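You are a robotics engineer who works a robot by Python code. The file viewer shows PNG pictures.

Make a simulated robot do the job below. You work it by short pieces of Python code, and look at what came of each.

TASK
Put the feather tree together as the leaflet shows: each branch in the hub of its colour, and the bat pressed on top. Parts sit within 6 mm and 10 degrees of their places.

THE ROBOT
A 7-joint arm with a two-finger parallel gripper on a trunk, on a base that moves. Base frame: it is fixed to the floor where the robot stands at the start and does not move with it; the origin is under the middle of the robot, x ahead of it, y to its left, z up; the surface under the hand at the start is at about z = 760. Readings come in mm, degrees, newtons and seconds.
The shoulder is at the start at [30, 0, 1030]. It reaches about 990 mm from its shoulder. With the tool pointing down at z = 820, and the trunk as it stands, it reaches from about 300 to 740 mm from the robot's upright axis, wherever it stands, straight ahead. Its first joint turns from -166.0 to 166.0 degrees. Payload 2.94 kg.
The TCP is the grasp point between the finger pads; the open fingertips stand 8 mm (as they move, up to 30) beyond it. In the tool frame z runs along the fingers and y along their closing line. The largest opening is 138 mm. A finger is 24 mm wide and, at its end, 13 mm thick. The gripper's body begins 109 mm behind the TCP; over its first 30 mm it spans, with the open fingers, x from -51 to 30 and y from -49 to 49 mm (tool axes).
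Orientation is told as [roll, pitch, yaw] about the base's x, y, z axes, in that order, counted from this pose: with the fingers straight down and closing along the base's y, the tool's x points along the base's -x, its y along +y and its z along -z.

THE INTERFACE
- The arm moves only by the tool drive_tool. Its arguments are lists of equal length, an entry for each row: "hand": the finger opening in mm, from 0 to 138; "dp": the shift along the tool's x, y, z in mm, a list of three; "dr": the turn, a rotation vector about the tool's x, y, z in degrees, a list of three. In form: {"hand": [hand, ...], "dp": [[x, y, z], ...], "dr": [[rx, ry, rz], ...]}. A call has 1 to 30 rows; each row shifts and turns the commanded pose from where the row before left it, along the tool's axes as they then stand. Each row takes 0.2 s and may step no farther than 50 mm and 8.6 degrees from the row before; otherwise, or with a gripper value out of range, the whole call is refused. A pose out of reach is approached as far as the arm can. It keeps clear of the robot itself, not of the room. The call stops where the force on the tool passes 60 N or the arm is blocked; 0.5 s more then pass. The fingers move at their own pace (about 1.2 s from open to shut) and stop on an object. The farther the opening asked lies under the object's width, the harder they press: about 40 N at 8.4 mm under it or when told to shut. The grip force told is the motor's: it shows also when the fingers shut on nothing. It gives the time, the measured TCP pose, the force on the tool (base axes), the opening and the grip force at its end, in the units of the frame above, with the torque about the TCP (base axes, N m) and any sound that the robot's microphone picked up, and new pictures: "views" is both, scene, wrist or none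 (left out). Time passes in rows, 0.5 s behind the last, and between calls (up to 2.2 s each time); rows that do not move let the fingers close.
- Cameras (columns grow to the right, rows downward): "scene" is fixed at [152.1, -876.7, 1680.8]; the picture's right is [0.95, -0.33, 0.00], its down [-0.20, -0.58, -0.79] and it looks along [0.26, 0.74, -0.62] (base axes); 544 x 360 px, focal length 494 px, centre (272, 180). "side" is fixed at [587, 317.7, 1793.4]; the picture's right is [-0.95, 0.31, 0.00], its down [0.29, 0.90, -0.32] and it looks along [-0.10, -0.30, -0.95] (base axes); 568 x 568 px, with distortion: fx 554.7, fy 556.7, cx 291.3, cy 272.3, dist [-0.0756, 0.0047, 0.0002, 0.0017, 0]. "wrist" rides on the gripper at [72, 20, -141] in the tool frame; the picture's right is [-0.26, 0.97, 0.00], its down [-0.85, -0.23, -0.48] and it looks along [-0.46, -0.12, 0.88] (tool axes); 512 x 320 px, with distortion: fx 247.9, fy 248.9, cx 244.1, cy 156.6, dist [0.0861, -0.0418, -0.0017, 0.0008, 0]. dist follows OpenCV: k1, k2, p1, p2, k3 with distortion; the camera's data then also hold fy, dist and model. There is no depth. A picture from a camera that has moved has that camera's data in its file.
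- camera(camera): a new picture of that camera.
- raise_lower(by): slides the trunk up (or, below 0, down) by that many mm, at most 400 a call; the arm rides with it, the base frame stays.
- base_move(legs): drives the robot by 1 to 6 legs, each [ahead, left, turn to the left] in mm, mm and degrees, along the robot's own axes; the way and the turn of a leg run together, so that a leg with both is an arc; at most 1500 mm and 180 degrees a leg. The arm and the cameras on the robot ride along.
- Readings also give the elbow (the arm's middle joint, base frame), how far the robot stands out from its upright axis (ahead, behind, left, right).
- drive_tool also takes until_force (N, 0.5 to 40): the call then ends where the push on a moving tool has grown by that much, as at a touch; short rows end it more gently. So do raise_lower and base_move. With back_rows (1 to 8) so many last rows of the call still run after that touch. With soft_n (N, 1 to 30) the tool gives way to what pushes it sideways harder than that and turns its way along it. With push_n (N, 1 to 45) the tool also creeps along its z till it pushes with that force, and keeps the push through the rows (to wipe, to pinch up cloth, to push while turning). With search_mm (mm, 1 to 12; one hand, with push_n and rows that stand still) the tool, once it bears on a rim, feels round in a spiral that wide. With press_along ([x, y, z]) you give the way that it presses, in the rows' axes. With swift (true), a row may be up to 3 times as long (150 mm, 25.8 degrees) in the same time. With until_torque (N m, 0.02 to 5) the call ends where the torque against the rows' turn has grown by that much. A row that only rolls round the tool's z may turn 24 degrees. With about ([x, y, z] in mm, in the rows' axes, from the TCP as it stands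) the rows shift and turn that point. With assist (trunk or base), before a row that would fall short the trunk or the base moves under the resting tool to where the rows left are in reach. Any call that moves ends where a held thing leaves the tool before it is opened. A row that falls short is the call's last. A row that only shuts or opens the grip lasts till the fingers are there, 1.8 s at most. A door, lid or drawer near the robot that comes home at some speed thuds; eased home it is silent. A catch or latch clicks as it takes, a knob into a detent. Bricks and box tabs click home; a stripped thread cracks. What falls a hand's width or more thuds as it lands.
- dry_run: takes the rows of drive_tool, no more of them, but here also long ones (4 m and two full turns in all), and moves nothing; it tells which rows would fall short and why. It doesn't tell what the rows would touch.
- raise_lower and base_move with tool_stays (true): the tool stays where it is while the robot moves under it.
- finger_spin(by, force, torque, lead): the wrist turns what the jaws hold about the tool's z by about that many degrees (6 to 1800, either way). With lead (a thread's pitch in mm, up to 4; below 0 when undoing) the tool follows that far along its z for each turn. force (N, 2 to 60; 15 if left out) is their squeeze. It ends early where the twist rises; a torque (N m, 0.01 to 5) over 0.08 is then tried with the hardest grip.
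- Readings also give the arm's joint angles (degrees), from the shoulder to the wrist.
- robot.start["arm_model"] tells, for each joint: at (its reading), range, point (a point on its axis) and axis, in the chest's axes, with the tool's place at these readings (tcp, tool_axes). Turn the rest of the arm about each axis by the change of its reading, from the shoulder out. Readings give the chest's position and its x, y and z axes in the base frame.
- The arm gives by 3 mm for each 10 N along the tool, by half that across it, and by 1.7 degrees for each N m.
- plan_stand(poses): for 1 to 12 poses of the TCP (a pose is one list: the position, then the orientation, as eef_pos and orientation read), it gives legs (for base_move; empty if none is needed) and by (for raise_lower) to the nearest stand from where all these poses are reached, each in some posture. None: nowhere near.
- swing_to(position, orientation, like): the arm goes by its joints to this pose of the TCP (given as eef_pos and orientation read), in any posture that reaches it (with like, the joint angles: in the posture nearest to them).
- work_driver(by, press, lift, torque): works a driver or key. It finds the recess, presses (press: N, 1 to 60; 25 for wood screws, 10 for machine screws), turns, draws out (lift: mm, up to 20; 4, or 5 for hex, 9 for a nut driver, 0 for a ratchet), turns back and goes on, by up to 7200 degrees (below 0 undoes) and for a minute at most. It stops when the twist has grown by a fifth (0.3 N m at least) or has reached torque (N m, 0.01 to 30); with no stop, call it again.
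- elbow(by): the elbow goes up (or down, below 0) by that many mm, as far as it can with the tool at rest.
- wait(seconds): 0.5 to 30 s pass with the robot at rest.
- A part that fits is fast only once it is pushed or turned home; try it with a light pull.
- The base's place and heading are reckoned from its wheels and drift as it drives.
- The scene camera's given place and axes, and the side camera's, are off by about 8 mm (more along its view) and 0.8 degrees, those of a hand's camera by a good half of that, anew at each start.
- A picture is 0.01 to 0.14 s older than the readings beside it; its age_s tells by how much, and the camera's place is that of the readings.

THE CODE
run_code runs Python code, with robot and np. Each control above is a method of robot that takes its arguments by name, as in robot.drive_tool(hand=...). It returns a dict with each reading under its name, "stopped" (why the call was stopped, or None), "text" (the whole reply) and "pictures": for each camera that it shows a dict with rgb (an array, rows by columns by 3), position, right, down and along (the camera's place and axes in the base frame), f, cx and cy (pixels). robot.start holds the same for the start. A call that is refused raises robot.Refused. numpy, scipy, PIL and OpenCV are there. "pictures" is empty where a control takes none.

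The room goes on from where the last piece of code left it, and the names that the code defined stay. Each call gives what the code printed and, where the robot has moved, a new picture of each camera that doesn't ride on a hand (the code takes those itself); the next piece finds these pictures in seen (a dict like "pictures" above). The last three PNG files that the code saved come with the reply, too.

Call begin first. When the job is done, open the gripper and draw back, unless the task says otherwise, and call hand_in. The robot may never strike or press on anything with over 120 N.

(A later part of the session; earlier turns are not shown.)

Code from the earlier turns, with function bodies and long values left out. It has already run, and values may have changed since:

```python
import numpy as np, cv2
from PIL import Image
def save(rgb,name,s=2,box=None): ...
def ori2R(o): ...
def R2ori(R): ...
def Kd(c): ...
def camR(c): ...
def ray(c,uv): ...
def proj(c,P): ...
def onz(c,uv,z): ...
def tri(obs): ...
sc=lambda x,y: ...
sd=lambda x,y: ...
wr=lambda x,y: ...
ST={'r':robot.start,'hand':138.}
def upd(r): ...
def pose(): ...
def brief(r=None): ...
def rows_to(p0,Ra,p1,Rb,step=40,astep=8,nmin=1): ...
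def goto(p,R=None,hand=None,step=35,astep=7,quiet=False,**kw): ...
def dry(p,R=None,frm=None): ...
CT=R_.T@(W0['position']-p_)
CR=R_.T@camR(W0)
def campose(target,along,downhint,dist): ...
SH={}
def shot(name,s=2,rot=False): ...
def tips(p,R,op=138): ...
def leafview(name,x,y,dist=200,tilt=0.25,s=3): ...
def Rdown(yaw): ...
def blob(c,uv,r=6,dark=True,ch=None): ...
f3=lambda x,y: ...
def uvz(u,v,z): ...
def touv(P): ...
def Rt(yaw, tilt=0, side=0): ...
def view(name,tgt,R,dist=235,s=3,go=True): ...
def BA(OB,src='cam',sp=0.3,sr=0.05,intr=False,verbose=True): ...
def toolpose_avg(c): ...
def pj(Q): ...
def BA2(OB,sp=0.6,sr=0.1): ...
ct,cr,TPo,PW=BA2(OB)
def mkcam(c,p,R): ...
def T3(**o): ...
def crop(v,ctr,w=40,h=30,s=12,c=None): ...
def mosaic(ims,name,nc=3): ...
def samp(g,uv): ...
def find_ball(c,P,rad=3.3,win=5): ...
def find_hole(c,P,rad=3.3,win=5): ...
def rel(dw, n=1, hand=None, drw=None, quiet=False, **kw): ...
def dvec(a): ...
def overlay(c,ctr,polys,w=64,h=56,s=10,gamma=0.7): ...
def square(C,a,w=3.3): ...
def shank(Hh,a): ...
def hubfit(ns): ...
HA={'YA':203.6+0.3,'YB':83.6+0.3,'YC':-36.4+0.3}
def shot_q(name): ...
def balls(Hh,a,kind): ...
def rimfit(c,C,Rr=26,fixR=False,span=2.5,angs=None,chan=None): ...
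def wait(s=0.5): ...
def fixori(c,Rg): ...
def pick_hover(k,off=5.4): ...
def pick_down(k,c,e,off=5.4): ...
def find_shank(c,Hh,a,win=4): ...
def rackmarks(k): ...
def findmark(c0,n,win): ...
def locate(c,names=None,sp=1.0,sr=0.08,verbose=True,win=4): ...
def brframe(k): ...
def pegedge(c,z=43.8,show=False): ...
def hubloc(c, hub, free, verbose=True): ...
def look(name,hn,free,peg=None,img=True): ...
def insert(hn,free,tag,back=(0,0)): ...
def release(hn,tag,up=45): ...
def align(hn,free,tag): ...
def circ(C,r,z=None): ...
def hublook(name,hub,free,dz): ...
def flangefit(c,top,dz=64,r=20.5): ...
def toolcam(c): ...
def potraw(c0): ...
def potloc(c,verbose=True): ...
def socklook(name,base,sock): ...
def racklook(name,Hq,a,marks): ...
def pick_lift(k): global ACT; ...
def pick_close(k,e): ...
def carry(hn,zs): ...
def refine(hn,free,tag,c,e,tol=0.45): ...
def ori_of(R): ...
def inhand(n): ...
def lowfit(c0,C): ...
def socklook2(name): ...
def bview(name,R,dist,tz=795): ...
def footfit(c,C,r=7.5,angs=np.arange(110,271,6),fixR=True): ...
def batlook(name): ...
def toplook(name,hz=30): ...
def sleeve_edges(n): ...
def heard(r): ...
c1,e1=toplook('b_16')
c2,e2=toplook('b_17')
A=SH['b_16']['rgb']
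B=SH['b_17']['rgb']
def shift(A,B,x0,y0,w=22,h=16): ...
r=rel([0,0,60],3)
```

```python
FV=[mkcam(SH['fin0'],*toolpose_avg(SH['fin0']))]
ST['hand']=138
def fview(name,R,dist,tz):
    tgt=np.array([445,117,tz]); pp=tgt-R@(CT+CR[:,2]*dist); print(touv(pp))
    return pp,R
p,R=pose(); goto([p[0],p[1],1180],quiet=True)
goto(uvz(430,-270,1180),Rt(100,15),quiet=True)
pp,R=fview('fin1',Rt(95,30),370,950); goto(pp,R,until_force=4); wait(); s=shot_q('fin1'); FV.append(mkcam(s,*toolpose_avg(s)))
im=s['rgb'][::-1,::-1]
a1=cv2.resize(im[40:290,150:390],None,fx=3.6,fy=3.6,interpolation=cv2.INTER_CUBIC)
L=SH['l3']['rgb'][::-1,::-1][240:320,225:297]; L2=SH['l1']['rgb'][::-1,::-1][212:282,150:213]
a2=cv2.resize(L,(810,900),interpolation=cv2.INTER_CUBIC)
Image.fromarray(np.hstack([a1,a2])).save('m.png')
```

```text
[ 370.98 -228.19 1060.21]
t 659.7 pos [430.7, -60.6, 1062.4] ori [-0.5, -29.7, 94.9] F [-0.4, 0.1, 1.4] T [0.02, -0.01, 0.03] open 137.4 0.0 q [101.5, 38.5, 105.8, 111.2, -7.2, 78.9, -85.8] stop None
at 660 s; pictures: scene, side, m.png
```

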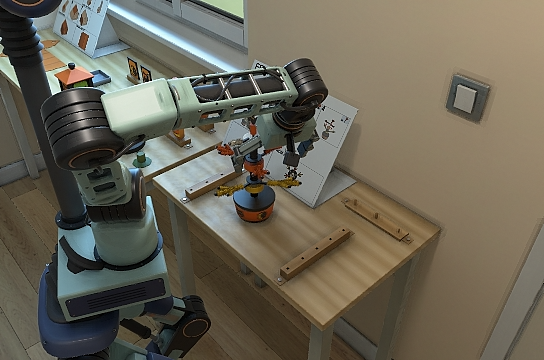

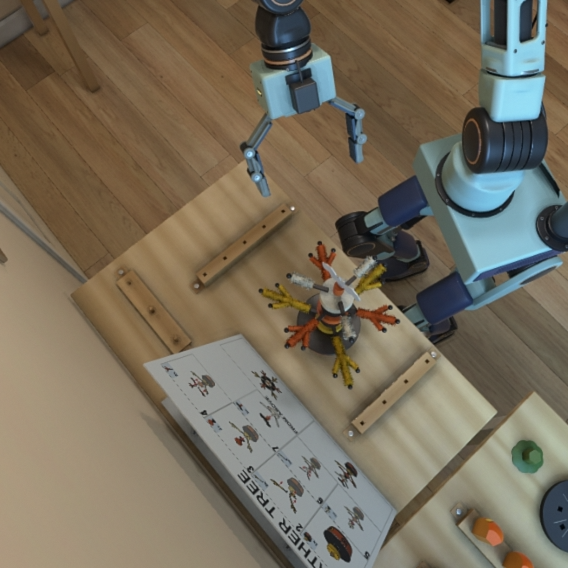

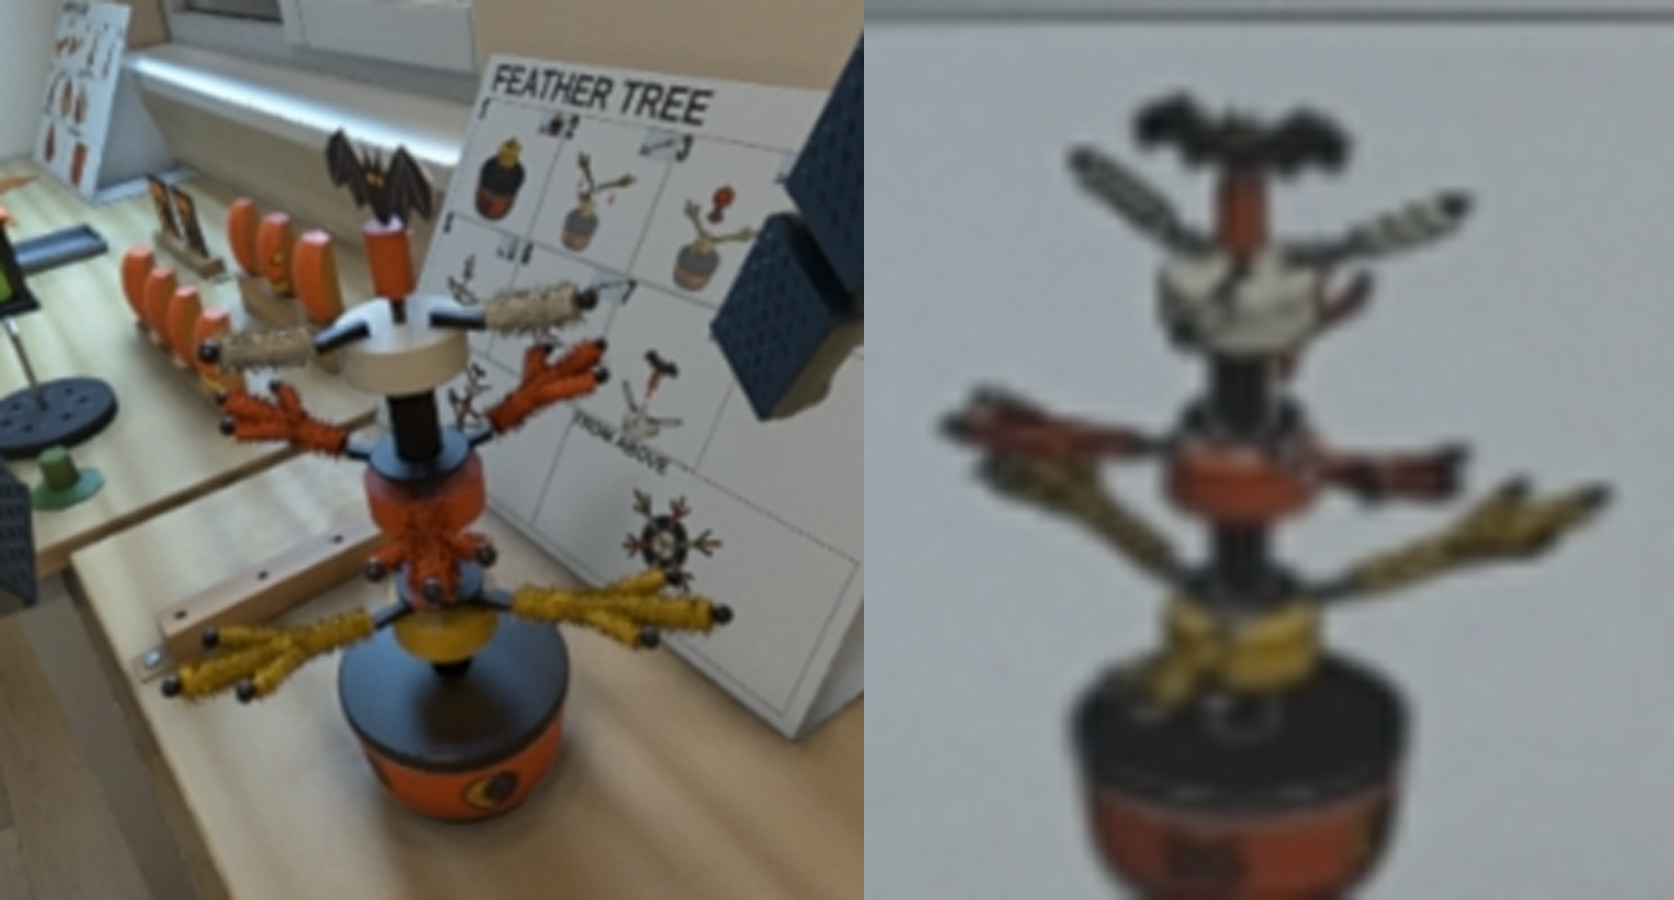

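```python
FC=[]
for c in FV:
    d=potraw(c)[0]; FC.append(mkcam(c,c['tp']-d*0.8,c['tR']))
for h in ['YA','YB','YC','OA','OB','OC','WA','WB','WC']:
    for j,B in enumerate(balls(PW[h],HA[h],h[0])):
        obs=[]
        for c in FC:
            o=find_ball(c,B,win=4)
            if o and o[1]>0.42: obs.append((c,o[0]))
        if len(obs)==2: P,er=tri(obs); print(h,j,'off mm',(P-B).round(1),'res',np.abs(er).max())
        elif obs: print(h,j,'one view px',(obs[0][1]-proj(obs[0][0],B)[0]).round(1))
c=FC[0]; w1=onz(c,(np.array([478,153])+.5)/2-.5,1060); w2=onz(c,(np.array([517,297])+.5)/2-.5,1060); print('wing line',np.degrees(np.arctan2(*(w2-w1)[[1,0]])))
p,R=pose(); goto(p+np.array([0,-60,110]),quiet=True)
goto([430,-230,1170],Rt(20)); wait(2)
sc_=robot.camera(camera='scene')['pictures']['scene']; save(sc_['rgb'],'s.png',4,(130,40,450,300))
```

```text
YA 0 off mm [ 2.1 -2.3  2.5] res 0.4
YA 1 one view px [-1.1  0.4]
YA 2 off mm [ 1.1 -1.6  2. ] res 0.5
YB 0 one view px [-2.7  4.5]
YB 2 off mm [ 4.5  1.7 -7.2] res 2.3
YC 0 off mm [-0.2  0.2  2.3] res 0.1
YC 1 off mm [ 0.3 -0.3  0.9] res 0.2
YC 2 off mm [0.5 0.  1.7] res 0.3
OA 0 off mm [-0.  -2.3  2.4] res 0.7
OA 1 off mm [ 1.  -1.7  1. ] res 0.5
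OA 2 off mm [ 0.6 -0.9  0.1] res 0.4
OB 0 off mm [ 0.5 -2.4  1.6] res 0.0
OB 1 off mm [ 1.2 -2.4  0.9] res 0.0
OB 2 off mm [ 0.2 -2.5  2.1] res 0.2
OC 1 off mm [ 0.8 -0.3  1.2] res 0.3
OC 2 off mm [ 1.3 -0.5  0.8] res 0.2
WA 0 off mm [ 0.1 -0.7  0.7] res 0.4
WB 0 off mm [-1.2 -2.8  2.5] res 0.9
WC 0 off mm [-0.9 -0.3  0.1] res 0.2
wing line 114.36859979440467
t 664.3 pos [433.3, -230.0, 1168.1] ori [0.2, 0.2, 20.3] F [-0.5, 0.0, 0.4] T [0.02, 0.03, -0.04] open 137.4 0.1 q [120.6, 6.0, 97.0, 87.2, -6.0, 93.7, -44.3] stop None
at 666 s; pictures: scene, side, s.png
```

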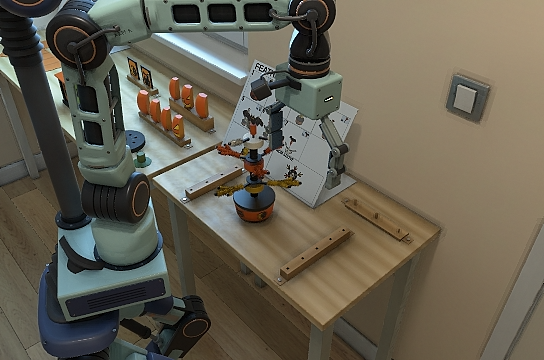

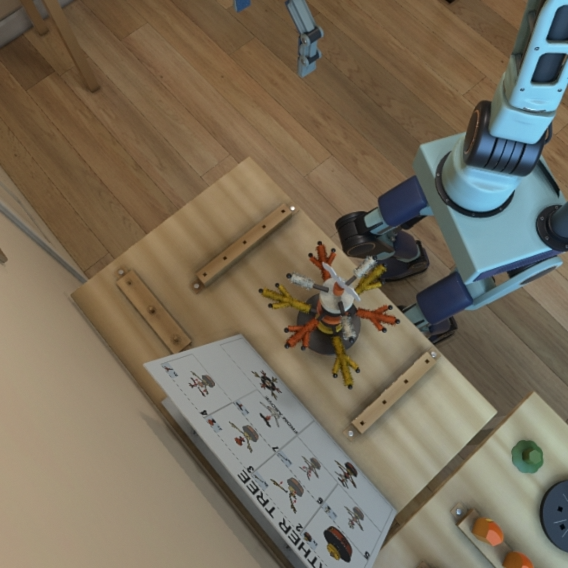

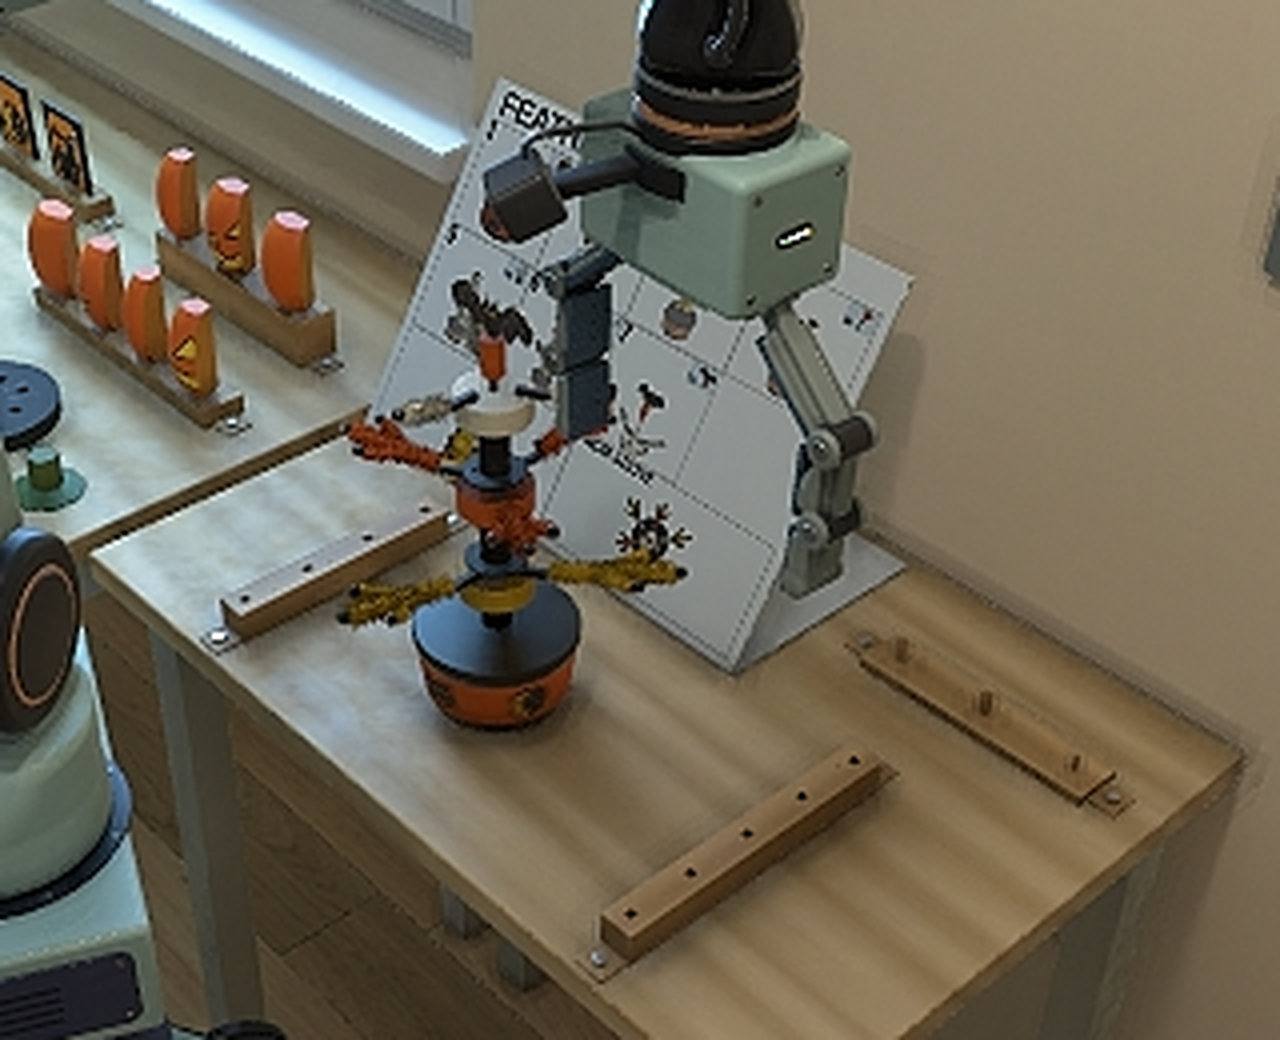

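```python
goto([470,40,1185],Rt(23.6),quiet=True)
obsY={j:[] for j in range(3)}
for i,(uvp,yaw) in enumerate([((480,10),23.6),((500,40),-50)]):
    goto(uvz(uvp[0],uvp[1],1150),Rt(yaw),quiet=True); wait()
    s=shot_q('fy%d'%i); c=mkcam(s,*toolpose_avg(s))
    for j,B in enumerate(balls(PW['YB'],HA['YB'],'Y')):
        o=find_ball(c,B,win=4)
        if o and o[1]>0.42: obsY[j].append((c,o[0])); print(i,j,'off at expected height',(onz(c,o[0],B[2])-B).round(1))
save(s['rgb'],'w.png',2)
for j,B in enumerate(balls(PW['YB'],HA['YB'],'Y')):
    if len(obsY[j])==2: P,er=tri(obsY[j]); print(j,(P-B).round(1),er)
p,R=pose(); goto([p[0],p[1],1195],quiet=True)
goto([430,-230,1190],Rt(0)); wait(1)
```

```text
0 0 off at expected height [ 0.4 -0.1  0. ]
0 1 off at expected height [0.6 0.2 0. ]
0 2 off at expected height [0.5 0.2 0. ]
1 0 off at expected height [ 2.4 -0.3  0. ]
1 1 off at expected height [ 2.7 -0.4  0. ]
1 2 off at expected height [ 2.  -0.7  0. ]
0 [ 1.8 -0.2 -1.8] [[-0.3, 0.5], [-0.4, -0.5]]
1 [ 1.8 -0.1 -0.8] [[-0.4, 0.6], [-0.4, -0.5]]
2 [ 1.1 -0.1  0.8] [[-0.3, 0.5], [-0.3, -0.4]]
t 679.4 pos [434.8, -227.3, 1190.7] ori [0.1, 0.3, 0.4] F [0.5, 0.3, -0.9] T [-0.04, 0.01, -0.03] open 137.4 0.0 q [99.9, 31.9, 108.6, 82.9, -31.2, 106.1, 1.9] stop None
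at 680 s; pictures: scene, side, w.png
```

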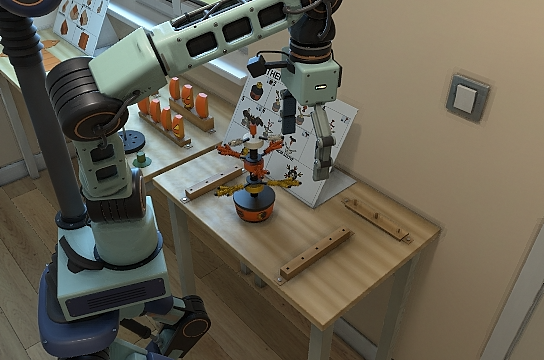

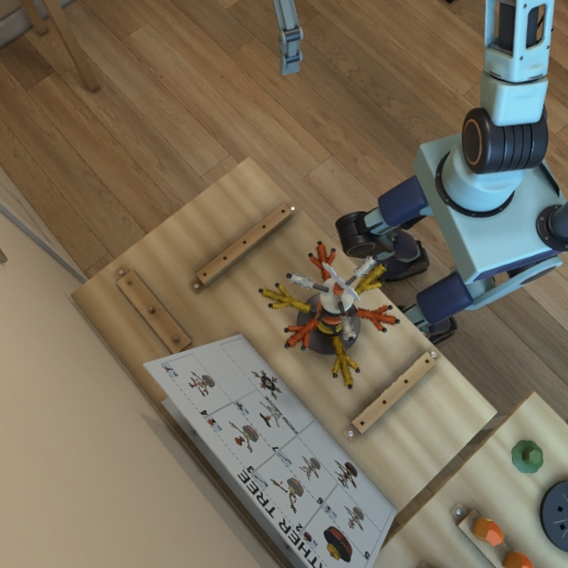

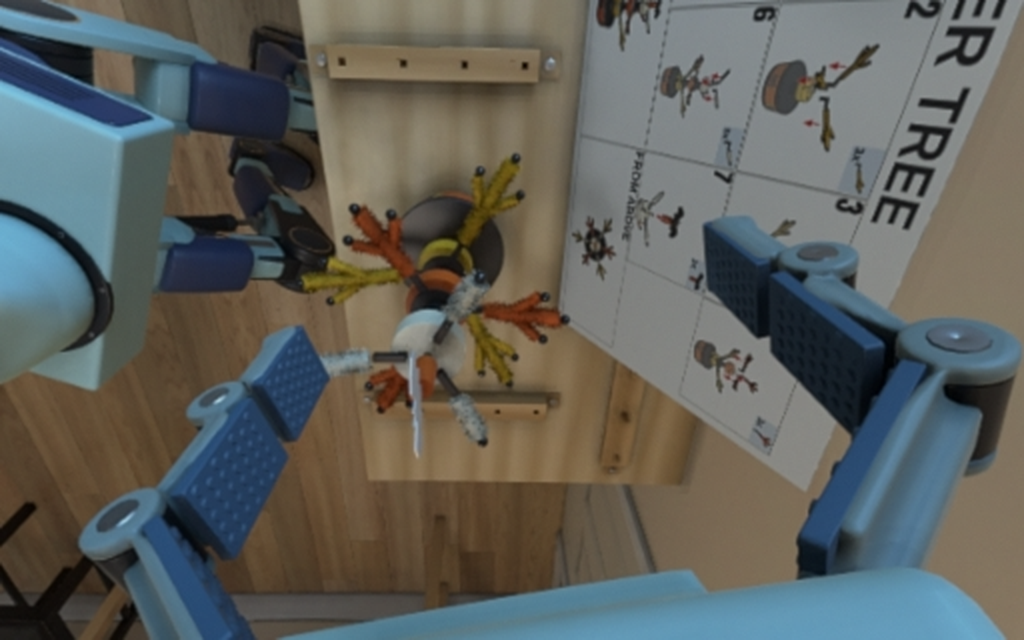

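Request:
hand_in()

```text
Handed in.
```

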